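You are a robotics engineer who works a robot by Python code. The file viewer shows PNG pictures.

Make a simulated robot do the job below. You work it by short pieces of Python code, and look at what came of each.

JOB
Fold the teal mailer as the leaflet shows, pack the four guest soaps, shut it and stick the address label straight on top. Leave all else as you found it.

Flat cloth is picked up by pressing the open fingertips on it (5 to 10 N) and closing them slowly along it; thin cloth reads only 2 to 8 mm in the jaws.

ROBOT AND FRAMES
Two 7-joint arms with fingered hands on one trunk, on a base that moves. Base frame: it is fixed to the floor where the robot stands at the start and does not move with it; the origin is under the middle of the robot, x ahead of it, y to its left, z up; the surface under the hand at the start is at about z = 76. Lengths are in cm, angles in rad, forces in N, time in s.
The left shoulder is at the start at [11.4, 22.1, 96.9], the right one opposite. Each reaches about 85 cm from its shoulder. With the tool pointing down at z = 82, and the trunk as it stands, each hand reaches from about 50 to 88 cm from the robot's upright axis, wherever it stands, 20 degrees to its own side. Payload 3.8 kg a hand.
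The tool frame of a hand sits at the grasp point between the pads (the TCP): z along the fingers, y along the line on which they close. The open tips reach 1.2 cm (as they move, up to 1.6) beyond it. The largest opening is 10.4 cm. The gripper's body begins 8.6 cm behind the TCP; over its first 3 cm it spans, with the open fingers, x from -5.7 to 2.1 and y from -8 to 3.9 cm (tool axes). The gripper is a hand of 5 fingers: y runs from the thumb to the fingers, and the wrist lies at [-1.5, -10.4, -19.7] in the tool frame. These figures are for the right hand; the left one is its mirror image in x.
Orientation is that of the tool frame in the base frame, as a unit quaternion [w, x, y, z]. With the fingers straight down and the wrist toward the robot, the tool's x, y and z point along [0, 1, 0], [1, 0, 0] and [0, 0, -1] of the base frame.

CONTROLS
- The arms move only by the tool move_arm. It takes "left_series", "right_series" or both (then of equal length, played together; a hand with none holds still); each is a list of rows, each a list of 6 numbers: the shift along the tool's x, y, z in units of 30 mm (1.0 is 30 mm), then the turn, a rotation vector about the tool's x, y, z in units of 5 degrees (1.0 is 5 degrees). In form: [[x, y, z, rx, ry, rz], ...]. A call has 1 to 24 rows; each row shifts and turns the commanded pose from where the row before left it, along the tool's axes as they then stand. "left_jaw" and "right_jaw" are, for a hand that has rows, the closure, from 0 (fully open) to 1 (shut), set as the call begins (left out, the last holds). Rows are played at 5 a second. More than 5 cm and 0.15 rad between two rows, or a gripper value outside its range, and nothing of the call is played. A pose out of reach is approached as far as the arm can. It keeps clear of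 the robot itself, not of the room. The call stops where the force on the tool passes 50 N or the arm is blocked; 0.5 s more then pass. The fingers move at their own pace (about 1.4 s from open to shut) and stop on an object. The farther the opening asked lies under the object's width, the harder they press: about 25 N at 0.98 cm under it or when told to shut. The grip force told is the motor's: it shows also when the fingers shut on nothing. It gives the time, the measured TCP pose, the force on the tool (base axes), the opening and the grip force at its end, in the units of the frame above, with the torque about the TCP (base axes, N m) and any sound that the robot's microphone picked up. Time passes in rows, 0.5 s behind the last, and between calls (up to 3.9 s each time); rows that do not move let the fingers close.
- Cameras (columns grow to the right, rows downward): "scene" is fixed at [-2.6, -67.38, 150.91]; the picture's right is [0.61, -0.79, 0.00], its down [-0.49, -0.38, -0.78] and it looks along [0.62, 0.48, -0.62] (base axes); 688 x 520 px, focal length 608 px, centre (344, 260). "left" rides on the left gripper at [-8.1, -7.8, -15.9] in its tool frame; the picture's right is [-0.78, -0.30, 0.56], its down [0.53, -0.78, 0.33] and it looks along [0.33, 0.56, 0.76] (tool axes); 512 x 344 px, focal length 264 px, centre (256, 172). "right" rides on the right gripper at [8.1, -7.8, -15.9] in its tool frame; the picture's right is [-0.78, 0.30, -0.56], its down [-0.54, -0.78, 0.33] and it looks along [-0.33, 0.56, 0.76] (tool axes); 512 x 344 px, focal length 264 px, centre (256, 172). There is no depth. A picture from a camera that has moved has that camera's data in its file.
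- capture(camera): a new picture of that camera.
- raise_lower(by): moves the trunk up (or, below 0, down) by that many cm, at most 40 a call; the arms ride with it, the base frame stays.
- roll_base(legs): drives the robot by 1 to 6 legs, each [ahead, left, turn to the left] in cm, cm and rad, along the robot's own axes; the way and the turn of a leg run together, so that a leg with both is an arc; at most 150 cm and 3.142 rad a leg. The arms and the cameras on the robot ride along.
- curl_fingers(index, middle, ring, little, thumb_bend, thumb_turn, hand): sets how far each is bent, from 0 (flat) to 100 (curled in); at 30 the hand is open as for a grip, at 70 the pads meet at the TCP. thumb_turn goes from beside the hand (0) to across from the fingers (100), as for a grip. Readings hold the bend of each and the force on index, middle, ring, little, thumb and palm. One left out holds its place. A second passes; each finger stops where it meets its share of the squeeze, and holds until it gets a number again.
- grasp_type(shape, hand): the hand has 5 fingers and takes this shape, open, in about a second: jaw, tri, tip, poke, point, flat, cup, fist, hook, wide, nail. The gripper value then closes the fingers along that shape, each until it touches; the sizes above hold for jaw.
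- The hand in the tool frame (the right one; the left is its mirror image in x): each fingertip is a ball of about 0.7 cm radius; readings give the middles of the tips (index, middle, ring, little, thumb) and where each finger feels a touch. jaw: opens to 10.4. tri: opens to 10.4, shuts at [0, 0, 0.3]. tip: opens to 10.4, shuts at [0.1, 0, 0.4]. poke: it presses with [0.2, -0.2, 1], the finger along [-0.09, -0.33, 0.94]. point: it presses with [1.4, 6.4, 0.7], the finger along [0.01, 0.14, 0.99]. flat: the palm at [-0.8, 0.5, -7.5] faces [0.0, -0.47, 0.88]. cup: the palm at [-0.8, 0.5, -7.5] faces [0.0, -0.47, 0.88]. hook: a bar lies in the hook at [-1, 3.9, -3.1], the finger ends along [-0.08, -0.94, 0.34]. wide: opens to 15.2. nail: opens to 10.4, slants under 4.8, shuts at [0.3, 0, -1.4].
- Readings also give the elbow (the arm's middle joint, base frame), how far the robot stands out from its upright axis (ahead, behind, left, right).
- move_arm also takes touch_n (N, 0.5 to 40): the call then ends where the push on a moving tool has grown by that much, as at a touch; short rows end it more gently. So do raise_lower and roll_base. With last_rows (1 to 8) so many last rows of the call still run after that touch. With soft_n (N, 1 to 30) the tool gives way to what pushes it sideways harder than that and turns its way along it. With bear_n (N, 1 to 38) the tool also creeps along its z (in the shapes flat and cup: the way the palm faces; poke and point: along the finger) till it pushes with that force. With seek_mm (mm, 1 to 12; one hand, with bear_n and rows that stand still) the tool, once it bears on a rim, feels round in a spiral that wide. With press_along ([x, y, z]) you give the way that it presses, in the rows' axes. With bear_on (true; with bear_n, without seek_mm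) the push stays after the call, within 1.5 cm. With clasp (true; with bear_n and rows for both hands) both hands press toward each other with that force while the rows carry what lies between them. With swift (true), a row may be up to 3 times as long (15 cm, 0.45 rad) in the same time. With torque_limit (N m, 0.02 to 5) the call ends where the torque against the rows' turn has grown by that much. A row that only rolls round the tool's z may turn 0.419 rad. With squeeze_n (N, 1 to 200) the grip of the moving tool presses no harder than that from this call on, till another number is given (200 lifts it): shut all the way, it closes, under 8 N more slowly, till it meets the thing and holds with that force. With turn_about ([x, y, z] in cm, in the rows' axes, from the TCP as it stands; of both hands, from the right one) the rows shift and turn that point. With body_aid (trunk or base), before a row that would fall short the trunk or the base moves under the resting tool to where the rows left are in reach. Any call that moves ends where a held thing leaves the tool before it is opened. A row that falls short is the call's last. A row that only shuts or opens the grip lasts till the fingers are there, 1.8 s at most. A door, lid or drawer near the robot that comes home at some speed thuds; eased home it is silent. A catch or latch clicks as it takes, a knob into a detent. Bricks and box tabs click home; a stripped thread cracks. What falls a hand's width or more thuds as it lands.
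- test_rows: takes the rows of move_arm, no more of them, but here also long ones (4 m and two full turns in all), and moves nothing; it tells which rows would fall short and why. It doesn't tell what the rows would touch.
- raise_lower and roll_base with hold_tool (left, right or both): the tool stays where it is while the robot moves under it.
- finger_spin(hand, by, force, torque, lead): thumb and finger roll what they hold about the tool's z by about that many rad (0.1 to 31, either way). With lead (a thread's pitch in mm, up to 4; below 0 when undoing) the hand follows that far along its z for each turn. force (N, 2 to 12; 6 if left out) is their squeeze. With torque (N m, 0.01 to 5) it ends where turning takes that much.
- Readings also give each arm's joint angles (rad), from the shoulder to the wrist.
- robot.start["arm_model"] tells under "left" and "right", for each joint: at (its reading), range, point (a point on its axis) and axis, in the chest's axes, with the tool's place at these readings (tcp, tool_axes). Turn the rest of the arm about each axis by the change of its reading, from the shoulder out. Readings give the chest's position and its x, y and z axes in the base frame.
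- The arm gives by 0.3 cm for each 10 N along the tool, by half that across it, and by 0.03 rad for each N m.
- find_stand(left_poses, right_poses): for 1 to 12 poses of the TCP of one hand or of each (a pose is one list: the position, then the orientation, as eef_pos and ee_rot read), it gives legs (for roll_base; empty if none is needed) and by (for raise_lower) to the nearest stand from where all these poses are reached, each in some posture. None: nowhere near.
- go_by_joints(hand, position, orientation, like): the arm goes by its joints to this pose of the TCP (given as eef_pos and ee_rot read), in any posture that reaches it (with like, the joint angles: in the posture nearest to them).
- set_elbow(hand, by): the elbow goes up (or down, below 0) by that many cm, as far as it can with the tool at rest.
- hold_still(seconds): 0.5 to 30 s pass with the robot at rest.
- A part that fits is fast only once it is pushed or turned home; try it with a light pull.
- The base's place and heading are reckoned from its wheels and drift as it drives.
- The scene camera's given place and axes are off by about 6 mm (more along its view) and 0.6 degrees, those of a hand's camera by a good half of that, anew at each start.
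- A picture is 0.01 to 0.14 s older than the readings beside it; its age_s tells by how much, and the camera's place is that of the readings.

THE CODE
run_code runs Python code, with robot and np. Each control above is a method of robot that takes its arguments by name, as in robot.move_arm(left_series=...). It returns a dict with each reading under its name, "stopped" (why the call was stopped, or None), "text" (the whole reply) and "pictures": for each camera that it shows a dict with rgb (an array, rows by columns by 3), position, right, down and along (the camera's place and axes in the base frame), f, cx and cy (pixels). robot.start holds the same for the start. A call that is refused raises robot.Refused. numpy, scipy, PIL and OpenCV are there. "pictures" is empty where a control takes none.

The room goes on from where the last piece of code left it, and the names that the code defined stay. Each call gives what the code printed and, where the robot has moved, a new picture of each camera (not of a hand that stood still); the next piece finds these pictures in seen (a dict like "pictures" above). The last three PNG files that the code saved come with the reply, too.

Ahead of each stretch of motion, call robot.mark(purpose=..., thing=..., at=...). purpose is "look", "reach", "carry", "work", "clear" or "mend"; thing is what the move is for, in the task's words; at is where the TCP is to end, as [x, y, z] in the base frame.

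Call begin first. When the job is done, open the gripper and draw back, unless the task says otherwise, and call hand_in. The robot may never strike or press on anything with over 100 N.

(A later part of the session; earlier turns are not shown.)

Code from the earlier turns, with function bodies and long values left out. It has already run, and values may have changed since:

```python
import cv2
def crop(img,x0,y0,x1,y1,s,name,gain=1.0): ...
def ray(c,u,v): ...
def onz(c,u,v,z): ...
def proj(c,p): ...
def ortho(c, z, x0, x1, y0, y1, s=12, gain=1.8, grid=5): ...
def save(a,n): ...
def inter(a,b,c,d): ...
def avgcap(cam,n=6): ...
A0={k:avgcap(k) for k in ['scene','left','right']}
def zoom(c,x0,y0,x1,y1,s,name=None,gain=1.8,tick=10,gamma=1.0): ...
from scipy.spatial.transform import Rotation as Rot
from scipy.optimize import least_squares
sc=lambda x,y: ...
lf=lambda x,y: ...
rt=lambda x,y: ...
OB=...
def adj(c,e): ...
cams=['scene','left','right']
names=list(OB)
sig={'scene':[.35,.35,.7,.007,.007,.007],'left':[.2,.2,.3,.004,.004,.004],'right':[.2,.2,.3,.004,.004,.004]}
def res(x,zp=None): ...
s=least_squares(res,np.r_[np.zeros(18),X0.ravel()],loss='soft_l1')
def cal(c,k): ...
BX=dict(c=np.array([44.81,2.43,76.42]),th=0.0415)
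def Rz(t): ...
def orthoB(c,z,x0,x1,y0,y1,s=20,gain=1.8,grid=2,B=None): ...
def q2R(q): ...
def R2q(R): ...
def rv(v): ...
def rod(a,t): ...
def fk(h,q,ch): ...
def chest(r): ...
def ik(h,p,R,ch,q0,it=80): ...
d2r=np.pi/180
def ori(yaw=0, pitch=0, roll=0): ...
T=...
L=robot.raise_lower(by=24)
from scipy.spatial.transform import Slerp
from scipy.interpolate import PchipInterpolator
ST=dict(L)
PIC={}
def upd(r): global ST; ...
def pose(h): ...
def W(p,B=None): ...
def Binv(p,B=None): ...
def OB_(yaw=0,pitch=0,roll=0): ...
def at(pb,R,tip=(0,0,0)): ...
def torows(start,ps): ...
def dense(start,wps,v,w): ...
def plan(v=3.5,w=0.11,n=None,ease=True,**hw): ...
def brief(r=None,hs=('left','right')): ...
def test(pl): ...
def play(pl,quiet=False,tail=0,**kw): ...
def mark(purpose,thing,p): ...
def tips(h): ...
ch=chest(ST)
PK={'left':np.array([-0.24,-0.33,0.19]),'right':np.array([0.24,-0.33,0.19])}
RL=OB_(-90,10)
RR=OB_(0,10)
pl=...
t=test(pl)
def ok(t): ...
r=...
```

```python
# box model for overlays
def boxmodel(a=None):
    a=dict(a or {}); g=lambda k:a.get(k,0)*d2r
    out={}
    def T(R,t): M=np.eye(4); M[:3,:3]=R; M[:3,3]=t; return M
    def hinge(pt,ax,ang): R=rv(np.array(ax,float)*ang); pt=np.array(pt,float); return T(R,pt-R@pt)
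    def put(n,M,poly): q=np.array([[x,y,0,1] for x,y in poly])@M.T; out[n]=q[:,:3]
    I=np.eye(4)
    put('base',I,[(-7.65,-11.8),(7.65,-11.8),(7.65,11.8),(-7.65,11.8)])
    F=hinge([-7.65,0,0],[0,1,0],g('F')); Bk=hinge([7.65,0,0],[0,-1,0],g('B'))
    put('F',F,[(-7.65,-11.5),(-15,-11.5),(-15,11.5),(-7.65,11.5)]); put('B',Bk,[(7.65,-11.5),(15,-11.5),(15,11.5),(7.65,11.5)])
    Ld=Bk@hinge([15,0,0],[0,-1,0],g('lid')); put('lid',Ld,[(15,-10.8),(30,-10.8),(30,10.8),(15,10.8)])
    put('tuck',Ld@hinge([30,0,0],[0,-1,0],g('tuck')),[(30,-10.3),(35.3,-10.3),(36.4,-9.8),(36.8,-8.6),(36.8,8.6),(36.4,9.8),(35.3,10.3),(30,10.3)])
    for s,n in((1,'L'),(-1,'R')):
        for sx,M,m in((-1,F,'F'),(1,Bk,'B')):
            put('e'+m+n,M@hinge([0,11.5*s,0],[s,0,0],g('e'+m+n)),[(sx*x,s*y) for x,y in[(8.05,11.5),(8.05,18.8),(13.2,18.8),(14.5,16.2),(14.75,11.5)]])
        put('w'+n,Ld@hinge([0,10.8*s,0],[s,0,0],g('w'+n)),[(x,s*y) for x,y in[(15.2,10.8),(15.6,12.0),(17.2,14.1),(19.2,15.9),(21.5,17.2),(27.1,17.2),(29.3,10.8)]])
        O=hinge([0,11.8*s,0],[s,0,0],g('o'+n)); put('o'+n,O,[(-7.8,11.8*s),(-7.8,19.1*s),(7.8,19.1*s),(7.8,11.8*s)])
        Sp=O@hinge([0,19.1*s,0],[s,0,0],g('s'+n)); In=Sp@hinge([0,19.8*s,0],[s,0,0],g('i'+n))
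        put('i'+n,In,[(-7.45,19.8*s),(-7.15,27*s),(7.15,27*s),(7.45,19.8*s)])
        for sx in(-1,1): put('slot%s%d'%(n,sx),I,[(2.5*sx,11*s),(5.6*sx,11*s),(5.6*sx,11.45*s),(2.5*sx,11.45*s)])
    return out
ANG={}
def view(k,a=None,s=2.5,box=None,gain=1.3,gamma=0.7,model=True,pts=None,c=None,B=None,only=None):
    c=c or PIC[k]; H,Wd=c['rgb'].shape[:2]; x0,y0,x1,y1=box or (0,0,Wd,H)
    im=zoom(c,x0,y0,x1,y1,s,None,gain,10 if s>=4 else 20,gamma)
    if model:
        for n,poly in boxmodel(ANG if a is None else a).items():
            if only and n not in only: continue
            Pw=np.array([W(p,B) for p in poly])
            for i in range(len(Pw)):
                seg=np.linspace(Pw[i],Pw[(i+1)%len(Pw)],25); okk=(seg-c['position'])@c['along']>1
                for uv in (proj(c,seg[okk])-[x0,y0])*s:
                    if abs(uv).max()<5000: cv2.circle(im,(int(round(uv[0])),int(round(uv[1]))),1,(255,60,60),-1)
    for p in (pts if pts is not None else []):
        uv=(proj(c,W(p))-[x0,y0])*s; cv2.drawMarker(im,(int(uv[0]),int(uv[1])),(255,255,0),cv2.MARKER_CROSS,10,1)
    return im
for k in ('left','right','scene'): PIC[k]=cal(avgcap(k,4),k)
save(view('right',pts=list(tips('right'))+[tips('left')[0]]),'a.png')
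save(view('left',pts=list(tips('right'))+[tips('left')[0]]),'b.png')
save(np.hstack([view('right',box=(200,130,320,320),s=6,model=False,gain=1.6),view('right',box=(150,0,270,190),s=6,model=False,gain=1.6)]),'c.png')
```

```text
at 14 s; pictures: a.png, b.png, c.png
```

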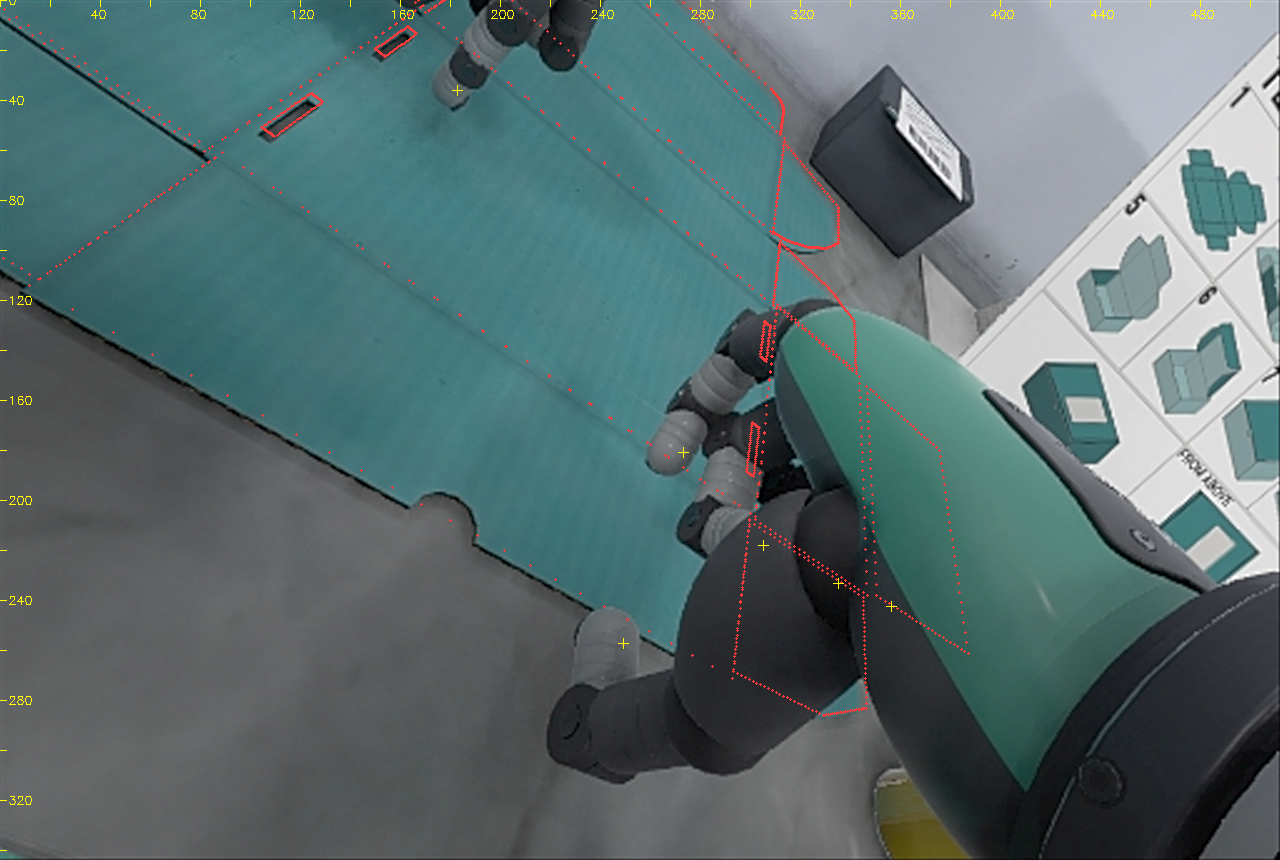

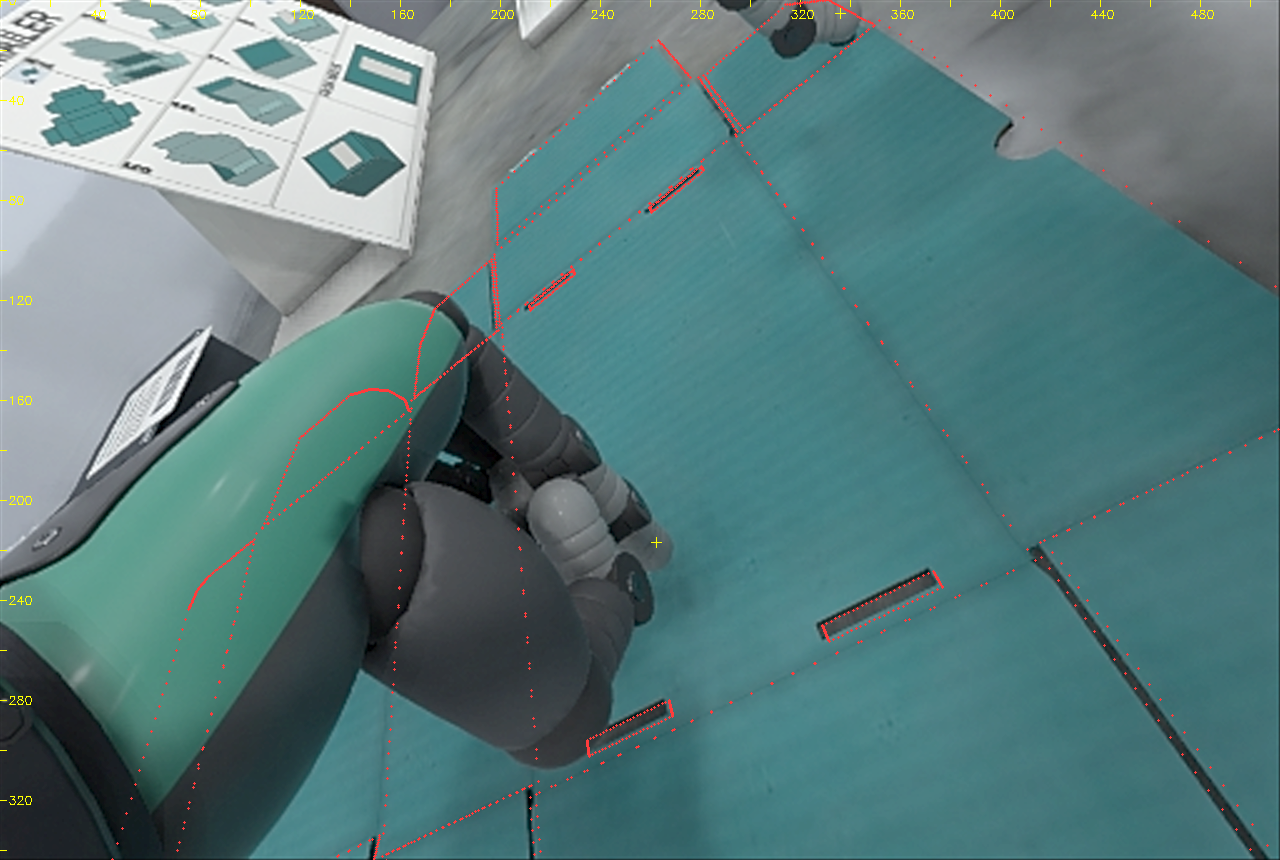

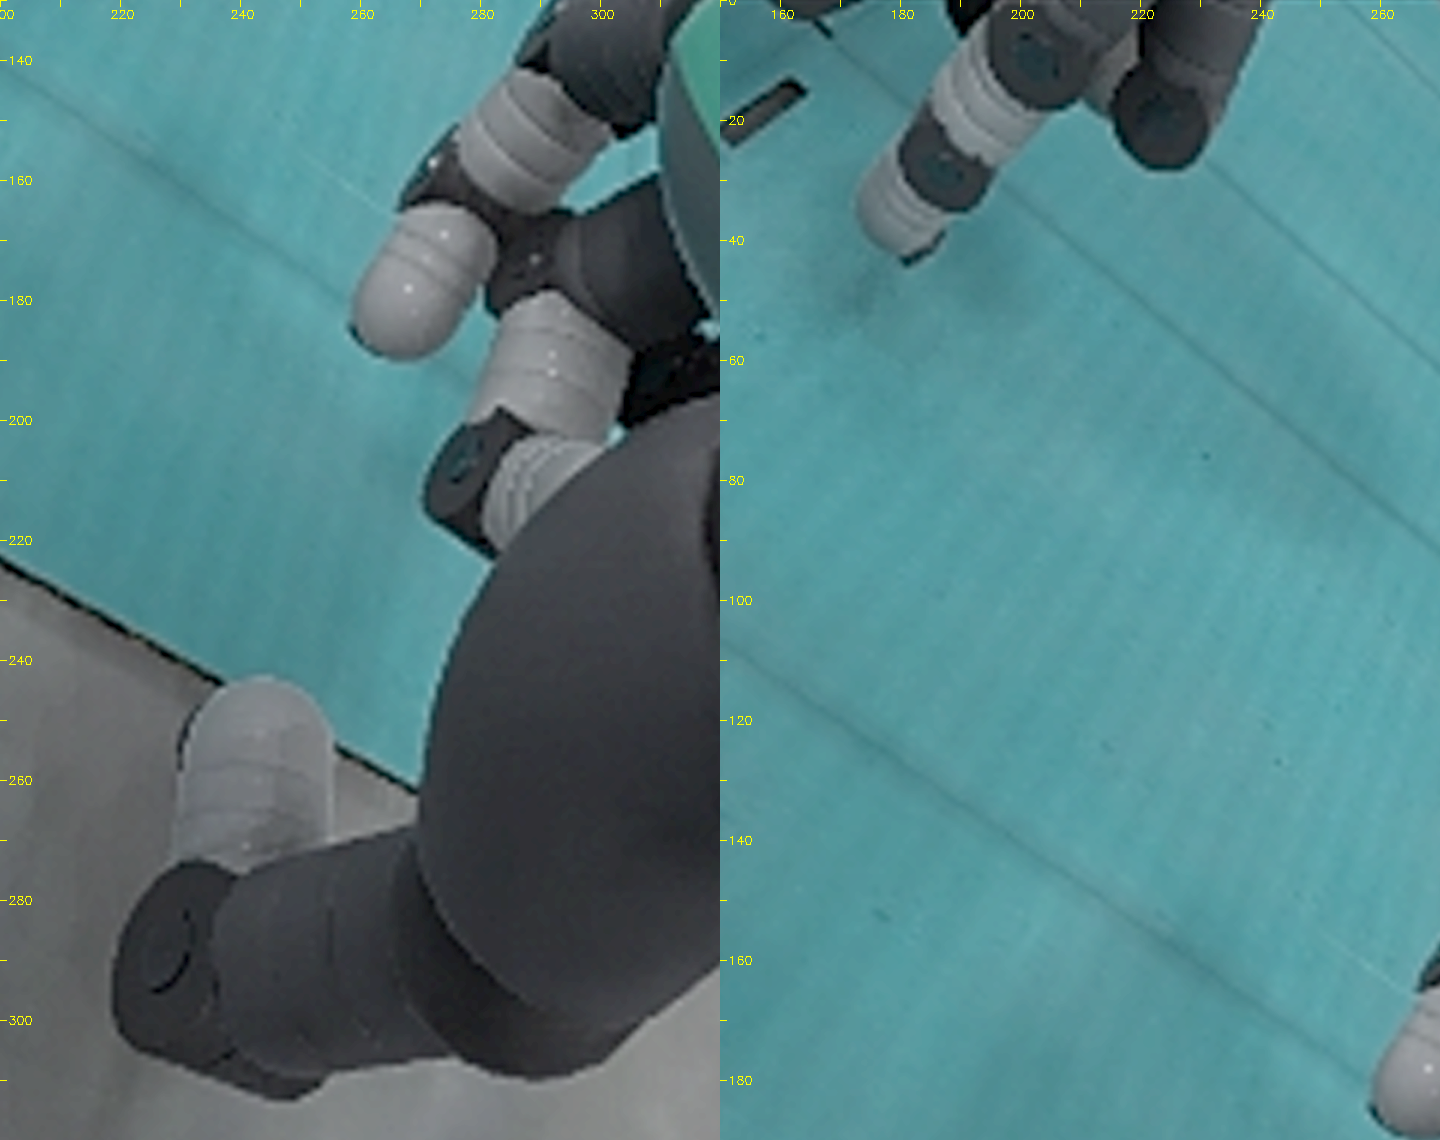

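```python
RAW={k:avgcap(k,3) for k in ('left','right')}
pr,Rr=pose('right'); pl_,Rl=pose('left')
tR=np.array(ST['right_fingertips'])@Rr.T+pr; tL=np.array(ST['left_fingertips'])@Rl.T+pl_
OB1={'sLB':dict(right=(395/2.5,45/2.5),left=(628/2.5,730/2.5)),'sLF':dict(right=(290/2.5,119/2.5),left=(878/2.5,603/2.5)),
 'sRB':dict(left=(550/2.5,290/2.5)),'sRF':dict(left=(674/2.5,191/2.5)),'bLF':dict(right=(208/2.5,159/2.5),left=(1033/2.5,550/2.5)),'bRF':dict(left=(737/2.5,133/2.5))}
known=[('right',tR[4],(242.5,254.5)),('right',tR[0],(268.5,180.3)),('right',tL[0],(179.5,35.8)),('left',tL[0],(261,219))]
def res2(x):
    E=x[:18].reshape(3,6); X=x[18:].reshape(-1,3); C={k:adj(A0[k],E[i]) for i,k in enumerate(cams)}; C1={k:adj(RAW[k],E[cams.index(k)]) for k in RAW}
    r=[]
    for n,p in zip(names,X):
        for k,uv in OB[n].items(): r+=list((proj(C[k],p)-uv)/0.6)
        for k,uv in OB1.get(n,{}).items(): r+=list((proj(C1[k],p)-uv)/1.0)
    for k,p,uv in known: r+=list((proj(C1[k],p)-uv)/1.5)
    for i,k in enumerate(cams): r+=list(E[i]/sig[k])
    r+=list((X[:8,2]-X[:8,2].mean())/0.03)
    return np.array(r)
s2=least_squares(res2,s.x,loss='soft_l1')
E=s2.x[:18].reshape(3,6); print(E[:,:3],np.degrees(E[:,3:]), s2.cost)
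X=s2.x[18:].reshape(-1,3); print(X[:8],X[:4].mean(0),X[4:8].mean(0))
CE={k:E[i].copy() for i,k in enumerate(cams)}
c=cal(RAW['right'],'right')
for k,p,uv in known: print(proj(cal(RAW[k],k),p),uv)
def ontoolx(c,h,u,v,x):
    p,R=pose(h); o=R.T@(c['position']-p); d=R.T@ray(c,u,v); return o+d*(x-o[0])/d[0]
print('thumb ball',ontoolx(c,'right',242.5,254.5,0.09),'joint',ontoolx(c,'right',229.5,288,0.8),ontoolx(c,'right',229.5,288,1.0))
print('index ball',ontoolx(c,'right',268.5,180.3,0.11),'joint',ontoolx(c,'right',272.5,158,0.8))
```

```text
[[ 0.21 -0.02  0.26]
 [-0.04  0.04  0.12]
 [ 0.55  0.09 -0.17]] [[ 0.14  0.68  0.19]
 [-0.11  0.09 -0.01]
 [-0.1   0.1  -0.1 ]] 14.192097286478027
[[48.45 13.66 76.28]
 [40.26 13.27 76.29]
 [49.28 -8.89 76.29]
 [41.13 -9.2  76.28]
 [52.25 14.2  76.28]
 [36.47 13.56 76.28]
 [53.2  -9.13 76.28]
 [37.38 -9.78 76.29]] [44.78  2.21 76.28] [44.82  2.21 76.28]
[243.62 255.75] (242.5, 254.5)
[268.71 180.12] (268.5, 180.3)
[179.97  35.68] (179.5, 35.8)
[261.63 218.79] (261, 219)
thumb ball [ 0.09 -2.93 -1.3 ] joint [ 0.8  -5.26 -2.51] [ 1.   -5.34 -2.9 ]
index ball [ 0.11  2.91 -1.4 ] joint [ 0.8   4.26 -2.16]
at 14 s; pictures: none, as the robot has not moved
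```

```python
BX=dict(c=np.array([44.80,2.21,76.28]),th=0.041)
DOWN=np.array([0,0,-1.])
def tipp(h,i): return np.array(ST[h+'_fingertips'][i])
def rel(h,ds,**kw):
    # rows from shifts in the box frame, orientation kept
    p,R=pose(h); rows=[[float(x) for x in np.r_[R.T@(Rz(BX['th'])@np.array(d,float))/3,0,0,0]] for d in ds]
    r=upd(robot.move_arm(**{h+'_series':rows},**kw)); brief(r,(h,)); return r
def along(h,d): return [float(x) for x in pose(h)[1].T@(Rz(BX['th'])@np.array(d,float))]
mark('work','hold the teal mailer base down',W([0.8,7.8,0.9]))
r=rel('left',[[0,0,-0.8],[0,0,-0.5],[0,0,0],[0,0,0],[0,0,0]],bear_n=8,bear_on=True,press_along=along('left',DOWN))
print(tips('left')[0])
TH=tipp('right',4)
mark('reach','teal mailer front wall',W([-13.5,-4.3,0]))
pl=plan(v=1.2,right=[at([-16.7,-4.3,1.3],OB_(0,12),TH)])
r=play(pl)
r=rel('right',[[0,0,-0.15]]*8,touch_n=2)
print(tips('right'),ST['left_ft_force'])
```

```text
t 15.5 stopped: None
  left B [0.84 7.67 1.1 ] F [0.2, -0.2, 8.4] T [-0.03, 0.01, 0.01] gap 0.0 ff [8.8, 0.0, 0.0, 0.0, 0.1, 0.1] q [0.66, 0.64, -0.97, 1.31, 1.71, -0.99, -1.35]
   ['left_mean force: [-0.69, -0.21, 10.03]', 'left_still pressing with: 8', 'left_touch: [[-0.54, 0.19, 0.95], -, -, -, -]', 'right_mean force: [-0.47, 0.0, 0.12]', "left joints allow a turn about the tool's z of: [1.92, -3.665]"]
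[0.68 7.76 0.76]
t 16.8 stopped: None
  right B [-13.46  -4.41   0.4 ] F [0.1, 0.0, -0.9] T [0.0, 0.04, -0.04] gap 4.29 ff [0.0, 0.1, 0.0, 0.0, 0.0, 0.0] q [0.57, 0.62, -1.63, 2.03, -0.38, -1.41, 1.65]
   ['left_still pressing with: 8', 'left_touch: [[-0.49, 0.27, 0.99], -, -, -, -]', "right joints allow a turn about the tool's z of: [1.571, -1.745]"]
t 18.8 stopped: stopped in row 8 (right hand): the force on the tool changed by as much as was asked; the commanded pose now lies on the row's line, as far along as the tool got
  right B [-13.52  -4.43  -0.3 ] F [-0.3, 0.4, 0.8] T [0.0, -0.01, 0.0] gap 4.29 ff [0.1, 0.0, 0.0, 0.1, 0.4, 0.0] q [0.58, 0.61, -1.65, 2.0, -0.39, -1.4, 1.67]
   ['left_still pressing with: 8', 'left_touch: [[-0.5, 0.23, 1.14], -, -, -, -]', 'right_touch: [-, -, -, -, [-0.28, -3.29, -0.67]]', "right joints allow a turn about the tool's z of: [1.571, -1.745]", "stopped in row 8 (right hand): the force on the tool changed by as much as was asked; the commanded pose now lies on the row's line, as far along as the tool got"]
[[-10.97  -4.32   1.7 ]
 [-14.94  -5.32   4.23]
 [-15.39  -7.03   5.  ]
 [-15.67  -8.11   5.59]
 [-16.8   -4.35   0.53]] [-1.5, 2.9, 8.1]
at 19 s; pictures: scene, right, left
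```

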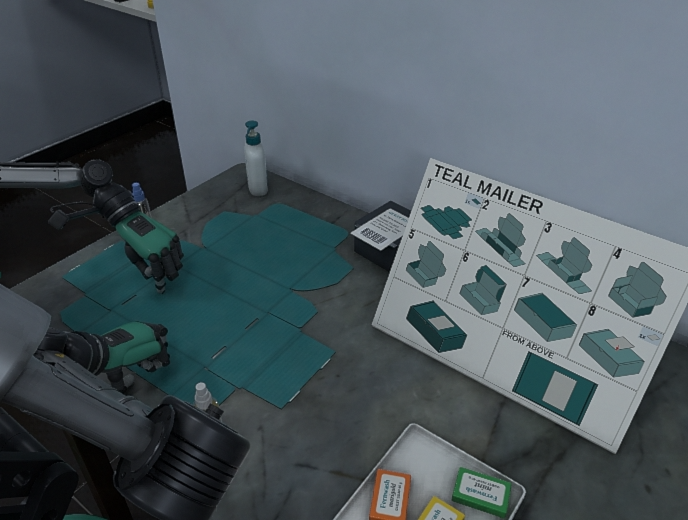

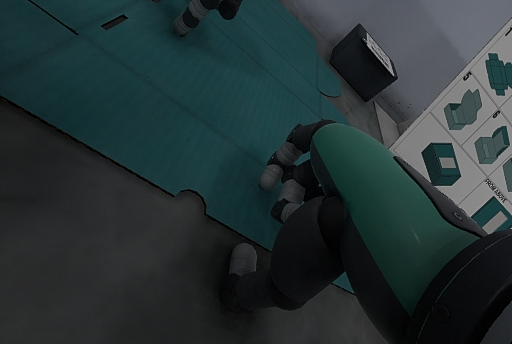

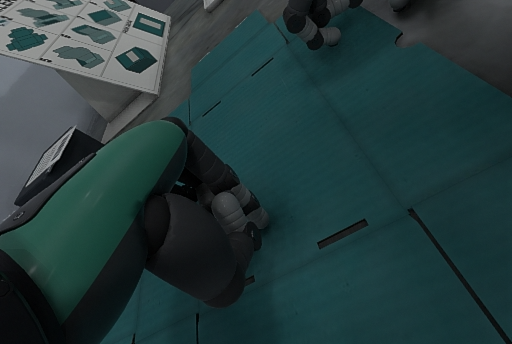

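```python
mark('work','get under the front wall of the mailer',W([-11,-4.4,-0.3]))
r=rel('right',[[0,0,0]]+[[0.4,0,0]]*3+[[0.25,0,0]]*6,bear_n=2.5,press_along=along('right',DOWN))
print(tips('right')[[0,4]],ST['left_ft_force'],tips('left')[0])
save(view('right',pts=list(tips('right'))+[tips('left')[0]]),'a.png')
save(view('left',pts=list(tips('right'))+[tips('left')[0]]),'b.png')
```

```text
t 21.1 stopped: None
  right B [-10.87  -4.42  -0.34] F [-4.5, -2.5, 0.9] T [0.02, 0.03, 0.05] gap 4.27 ff [0.0, 0.1, 0.0, 0.0, 5.6, 0.0] q [0.6, 0.6, -1.61, 1.96, -0.34, -1.35, 1.64]
   ['left_still pressing with: 8', 'left_touch: [[-0.54, 0.45, 1.11], -, -, -, -]', 'right_touch: [-, -, -, -, [-0.23, -2.48, -0.71]]', "right joints allow a turn about the tool's z of: [1.745, -1.745]"]
[[ -8.3   -4.31   1.65]
 [-13.95  -4.29   0.54]] [2.0, 1.4, 7.3] [0.78 7.57 0.65]
at 21 s; pictures: scene, right, a.png, b.png
```

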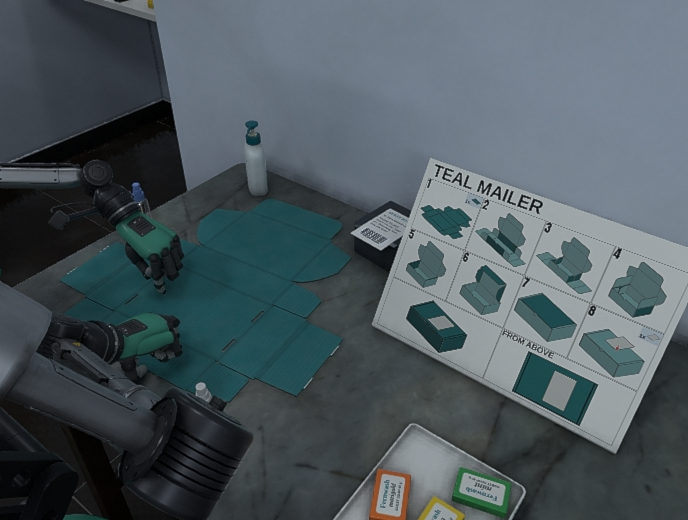

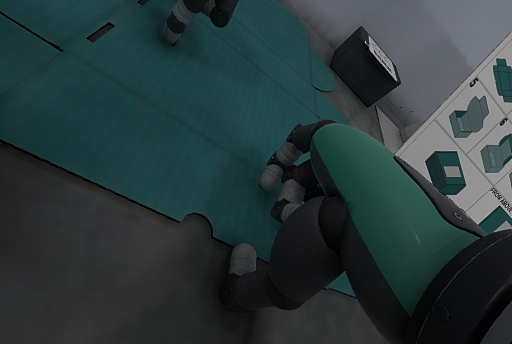

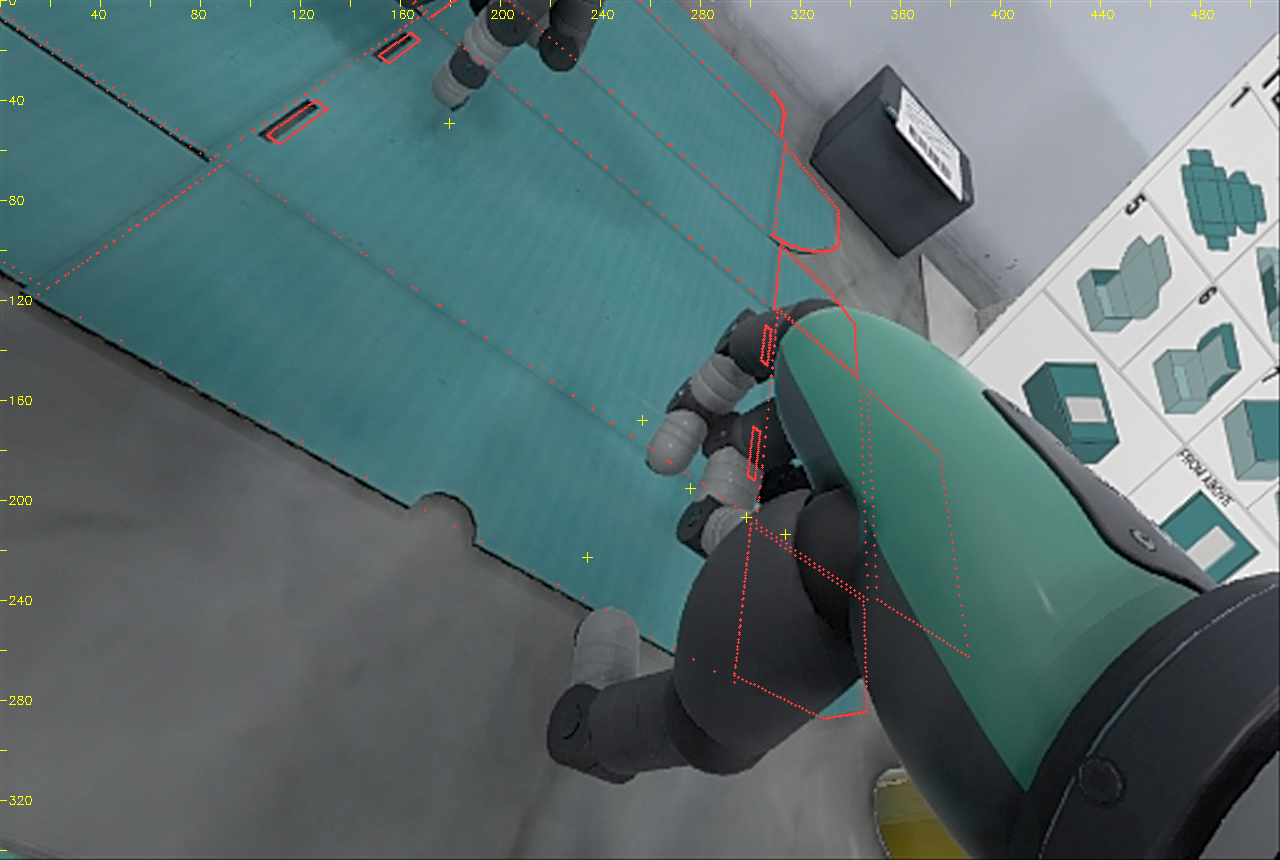

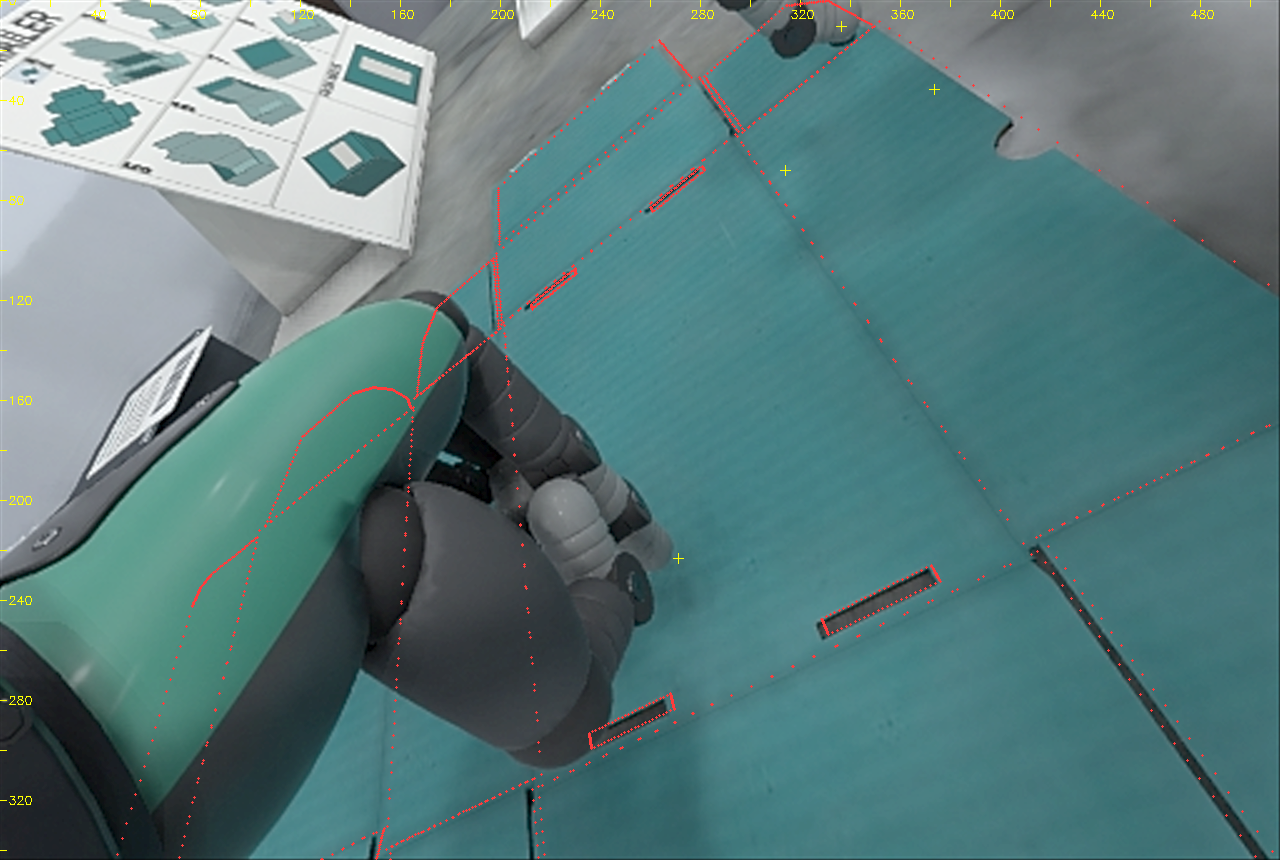

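```python
def snap(ks=('left','right','scene'),n=3):
    for k in ks: PIC[k]=cal(avgcap(k,n),k)
snap()
save(view('right',pts=list(tips('right'))+[tips('left')[0]]),'a.png')
save(view('left',pts=list(tips('right'))+[tips('left')[0]]),'b.png')
save(np.vstack([np.hstack([view('left',box=(300,0,420,60),s=10,model=False,gain=1.6)]),view('scene',box=(80,340,200,410),s=10,model=False,gain=1.8)]),'c.png')
```

```text
at 21 s; pictures: a.png, b.png, c.png
```

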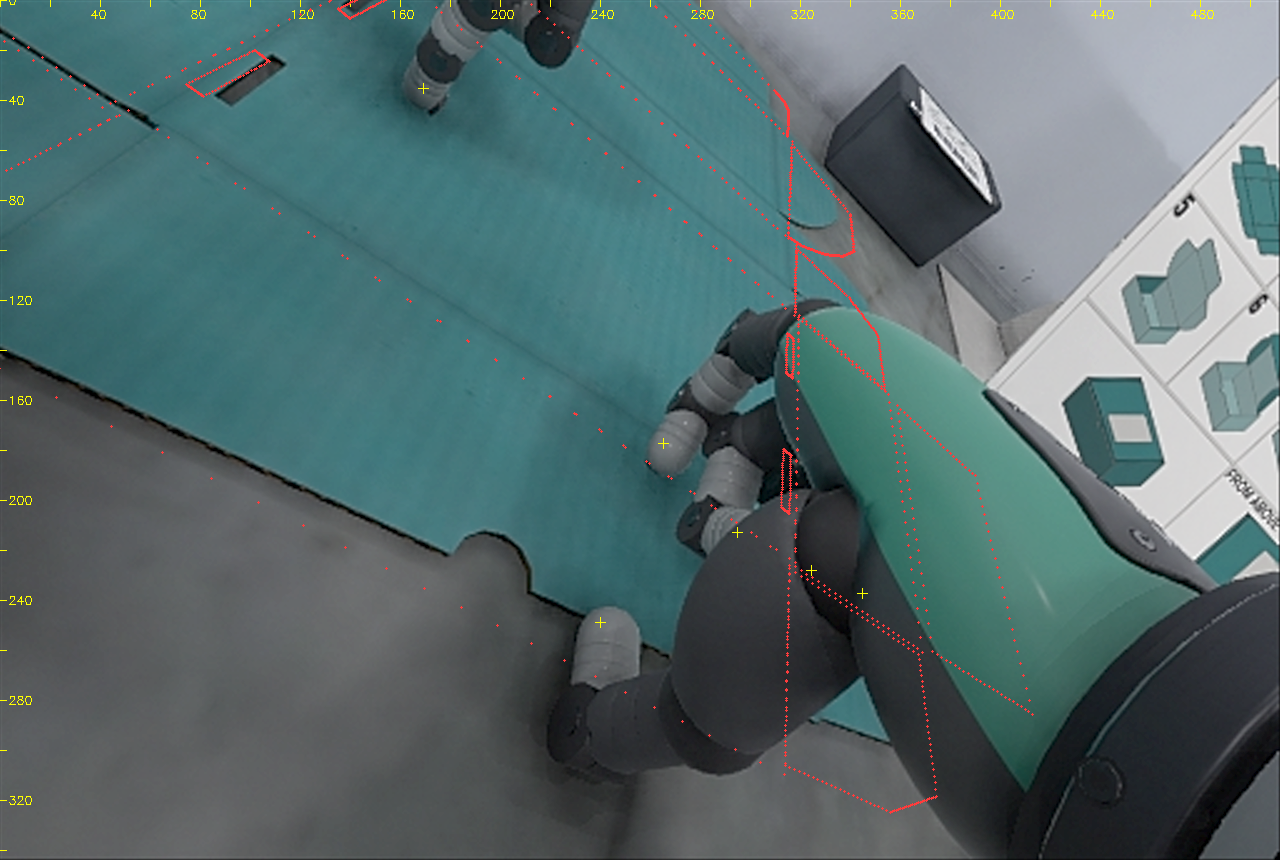

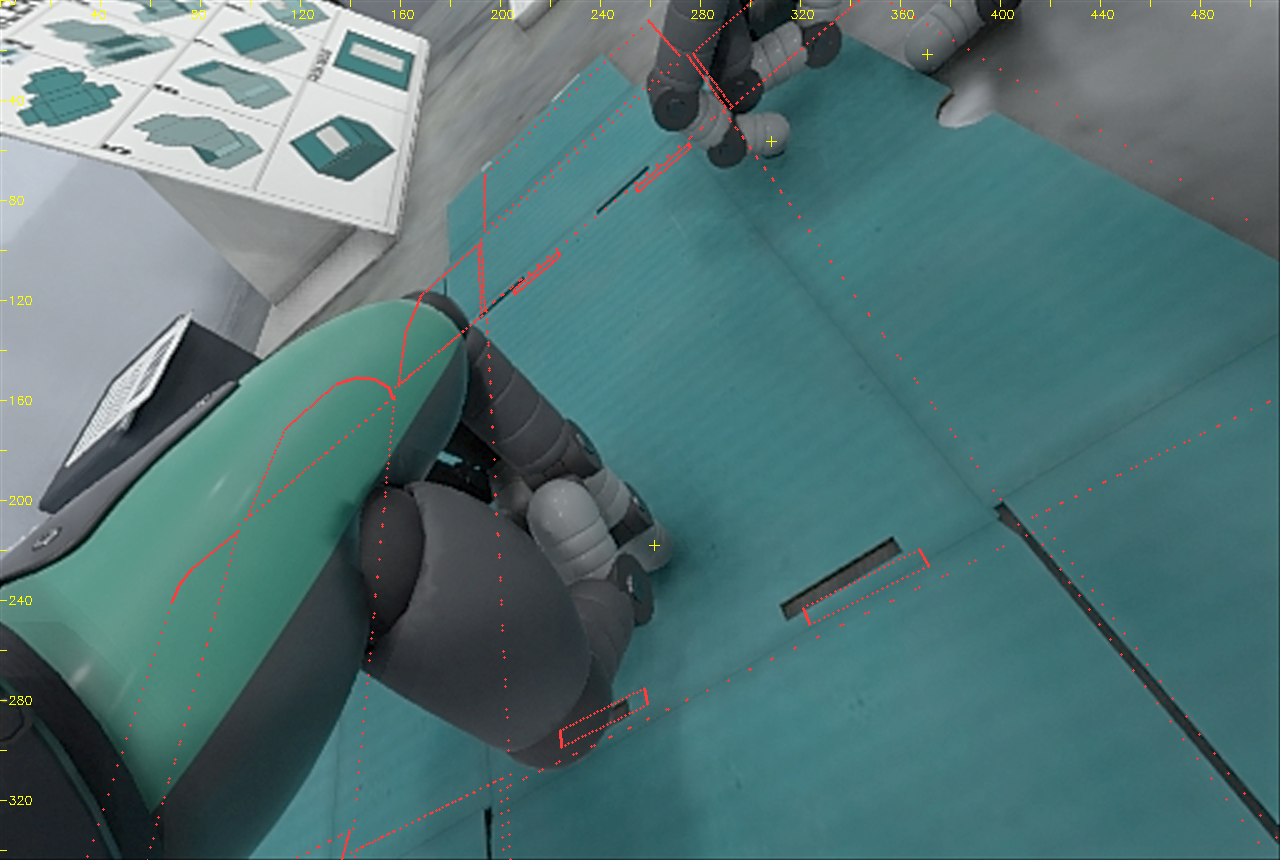

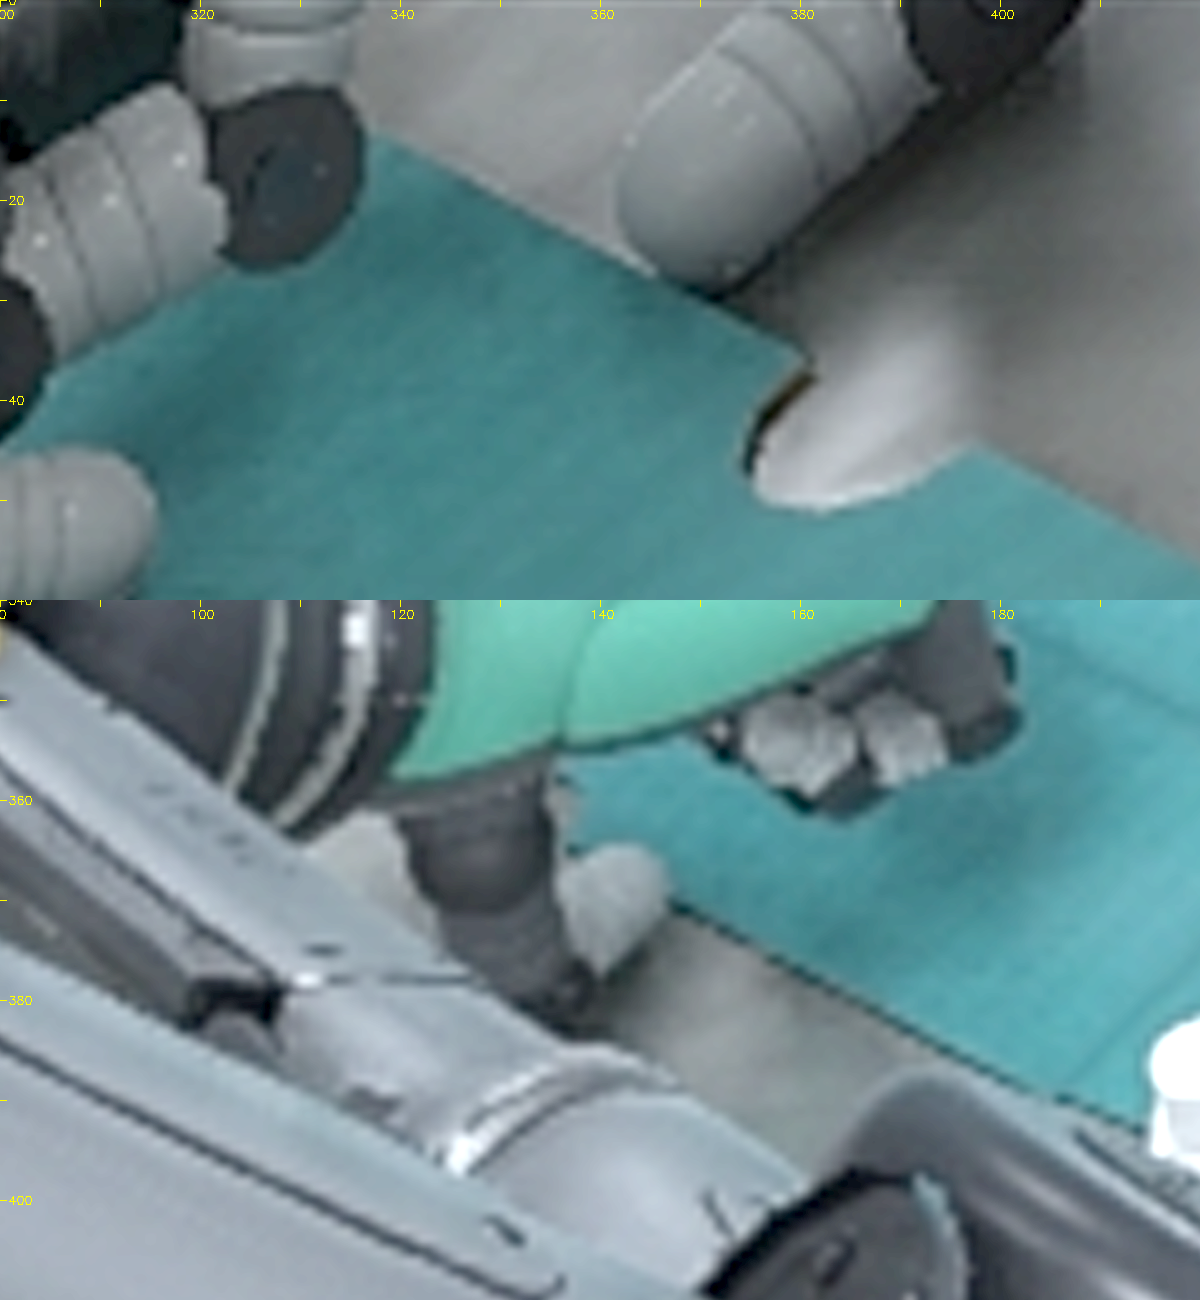

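```python
mark('work','lift the front wall of the mailer',W([-10.5,-4.4,1.0]))
r=rel('right',[[0.02,0,0.1]]*4+[[0.04,0,0.2]]*4,bear_n=3.5,press_along=along('right',[1,0,0]))
print(tips('right')[[0,4]],ST['left_ft_force'],tips('left')[0])
snap()
save(view('right',pts=list(tips('right'))+[tips('left')[0]]),'a.png')
save(view('left',pts=list(tips('right'))+[tips('left')[0]]),'b.png')
```

```text
t 23.2 stopped: None
  right B [-10.6   -4.46   1.  ] F [-0.3, -0.7, 0.5] T [-0.01, 0.02, 0.02] gap 4.34 ff [0.0, 0.0, 0.1, 0.0, 0.0, 0.1] q [0.61, 0.61, -1.6, 1.99, -0.32, -1.37, 1.62]
   ['left_still pressing with: 8', 'left_touch: [[-0.52, 0.47, 1.03], -, -, -, -]', "right joints allow a turn about the tool's z of: [1.571, -1.745]"]
[[ -8.04  -4.35   3.  ]
 [-13.87  -4.34   1.82]] [1.4, 0.1, 7.8] [0.75 7.55 0.73]
at 23 s; pictures: scene, right, a.png, b.png
```

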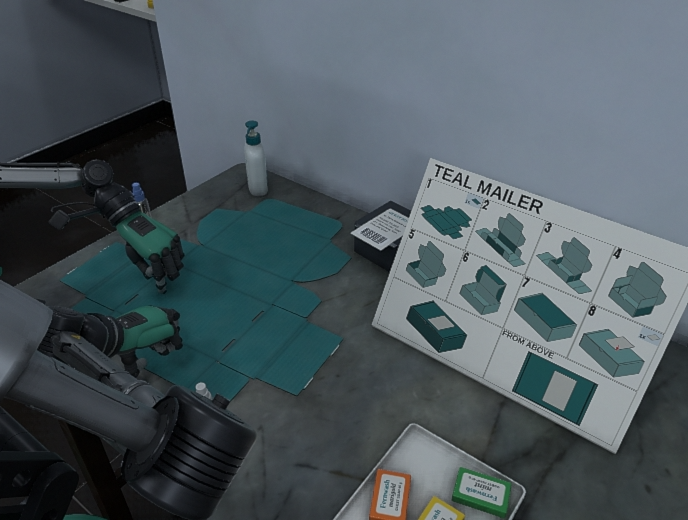

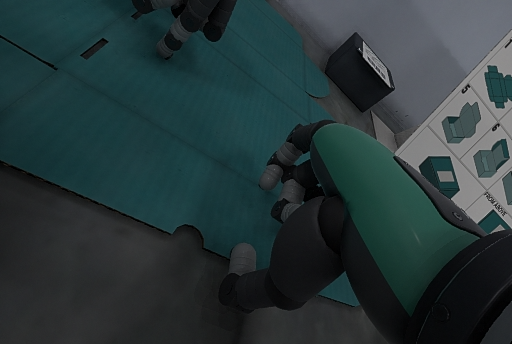

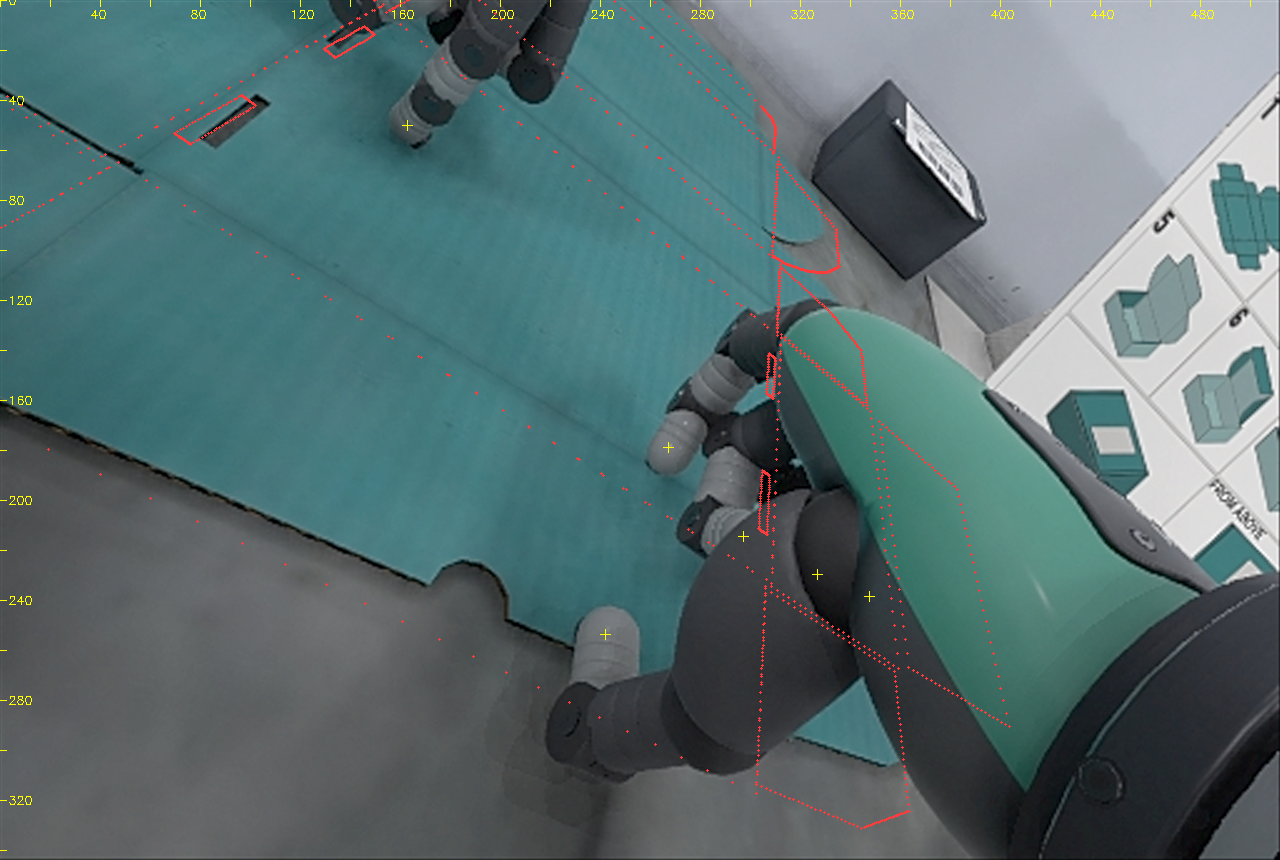

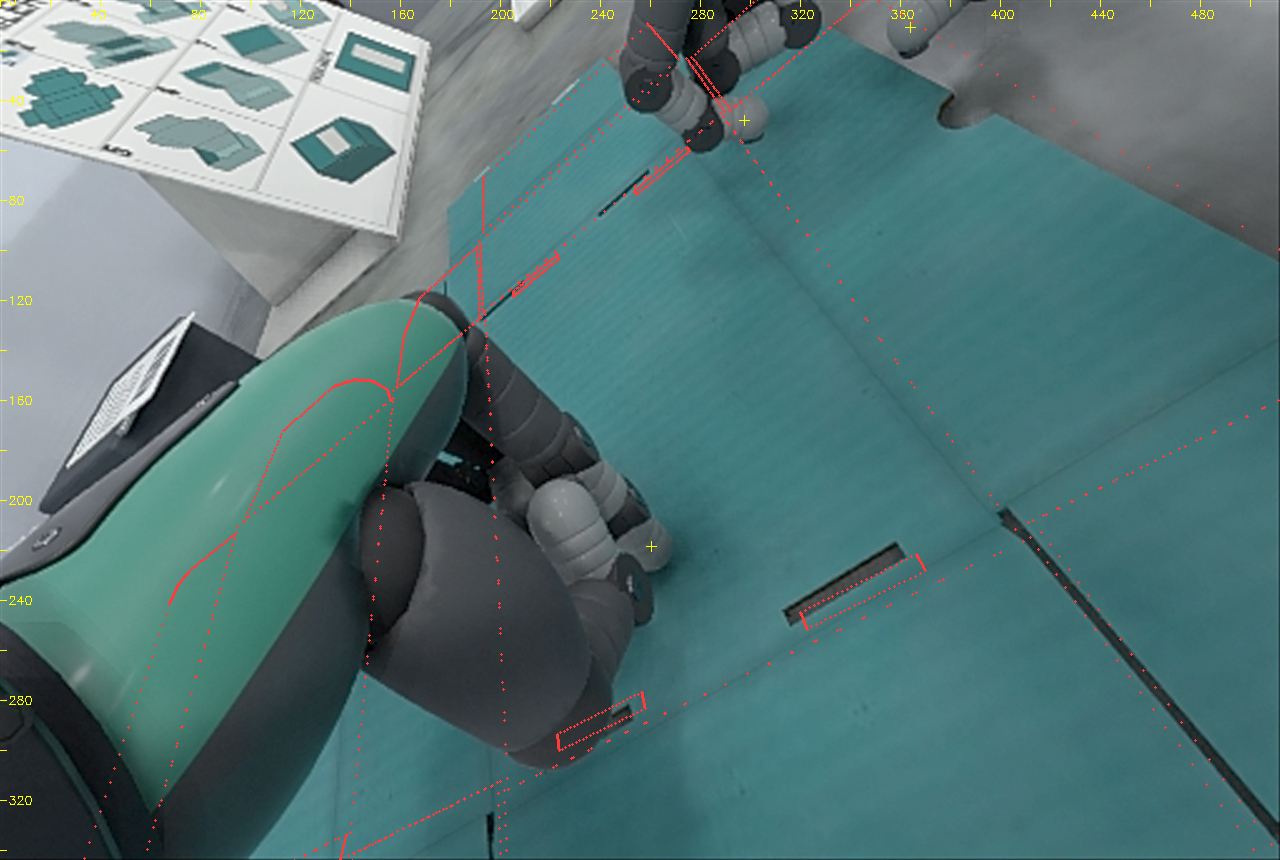

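```python
def fitB(obs,B=None,z=False):
    B=B or BX
    def f(x):
        b=dict(c=np.array([x[0],x[1],B['c'][2]]),th=x[2])
        return np.concatenate([proj(PIC[k],W(p,b))-np.array(uv) for k,p,uv in obs])
    s=least_squares(f,[B['c'][0],B['c'][1],B['th']],loss='soft_l1'); print('fit',np.round(s.x,3),'res',np.round(f(s.x),1))
    return dict(c=np.array([s.x[0],s.x[1],B['c'][2]]),th=s.x[2])
q=lambda x,y,s=2.5:(x/s,y/s)
BX=fitB([('right',[-4.05,11.22,0],q(234,121)),('right',[-7.8,11.65,0],q(141,171)),('right',[-15,0,0],q(468,600)),('left',[-4.05,11.22,0],q(843,584)),('left',[-7.8,11.65,0],q(1003,511)),('left',[-4.05,-11.22,0],q(624,192)),('left',[-15,0,0],q(973,103))])
print(tips('right')[[0,4]],tips('left')[0])
save(view('right'),'a.png')
save(np.hstack([view('right',c=A0['right'],box=(185,250,275,335),s=9,model=False,gain=1.6),view('left',c=A0['left'],box=(235,250,325,335),s=9,model=False,gain=1.6)]),'b.png')
save(np.hstack([view('right',box=(150,20,200,70),s=14,model=False,gain=1.6),view('left',box=(345,0,395,50),s=14,model=False,gain=1.6)]),'c.png')
```

```text
fit [45.94  2.27  0.12] res [ 0.   1.1 -0.2  1.4 -0.8 -0.1  0.9 -0.3 -1.8  0.2  0.6  1.9  0.1  2.2]
[[ -9.52  -3.6    3.  ]
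 [-15.32  -3.1    1.82]] [0.23 7.54 0.73]
at 23 s; pictures: a.png, b.png, c.png
```

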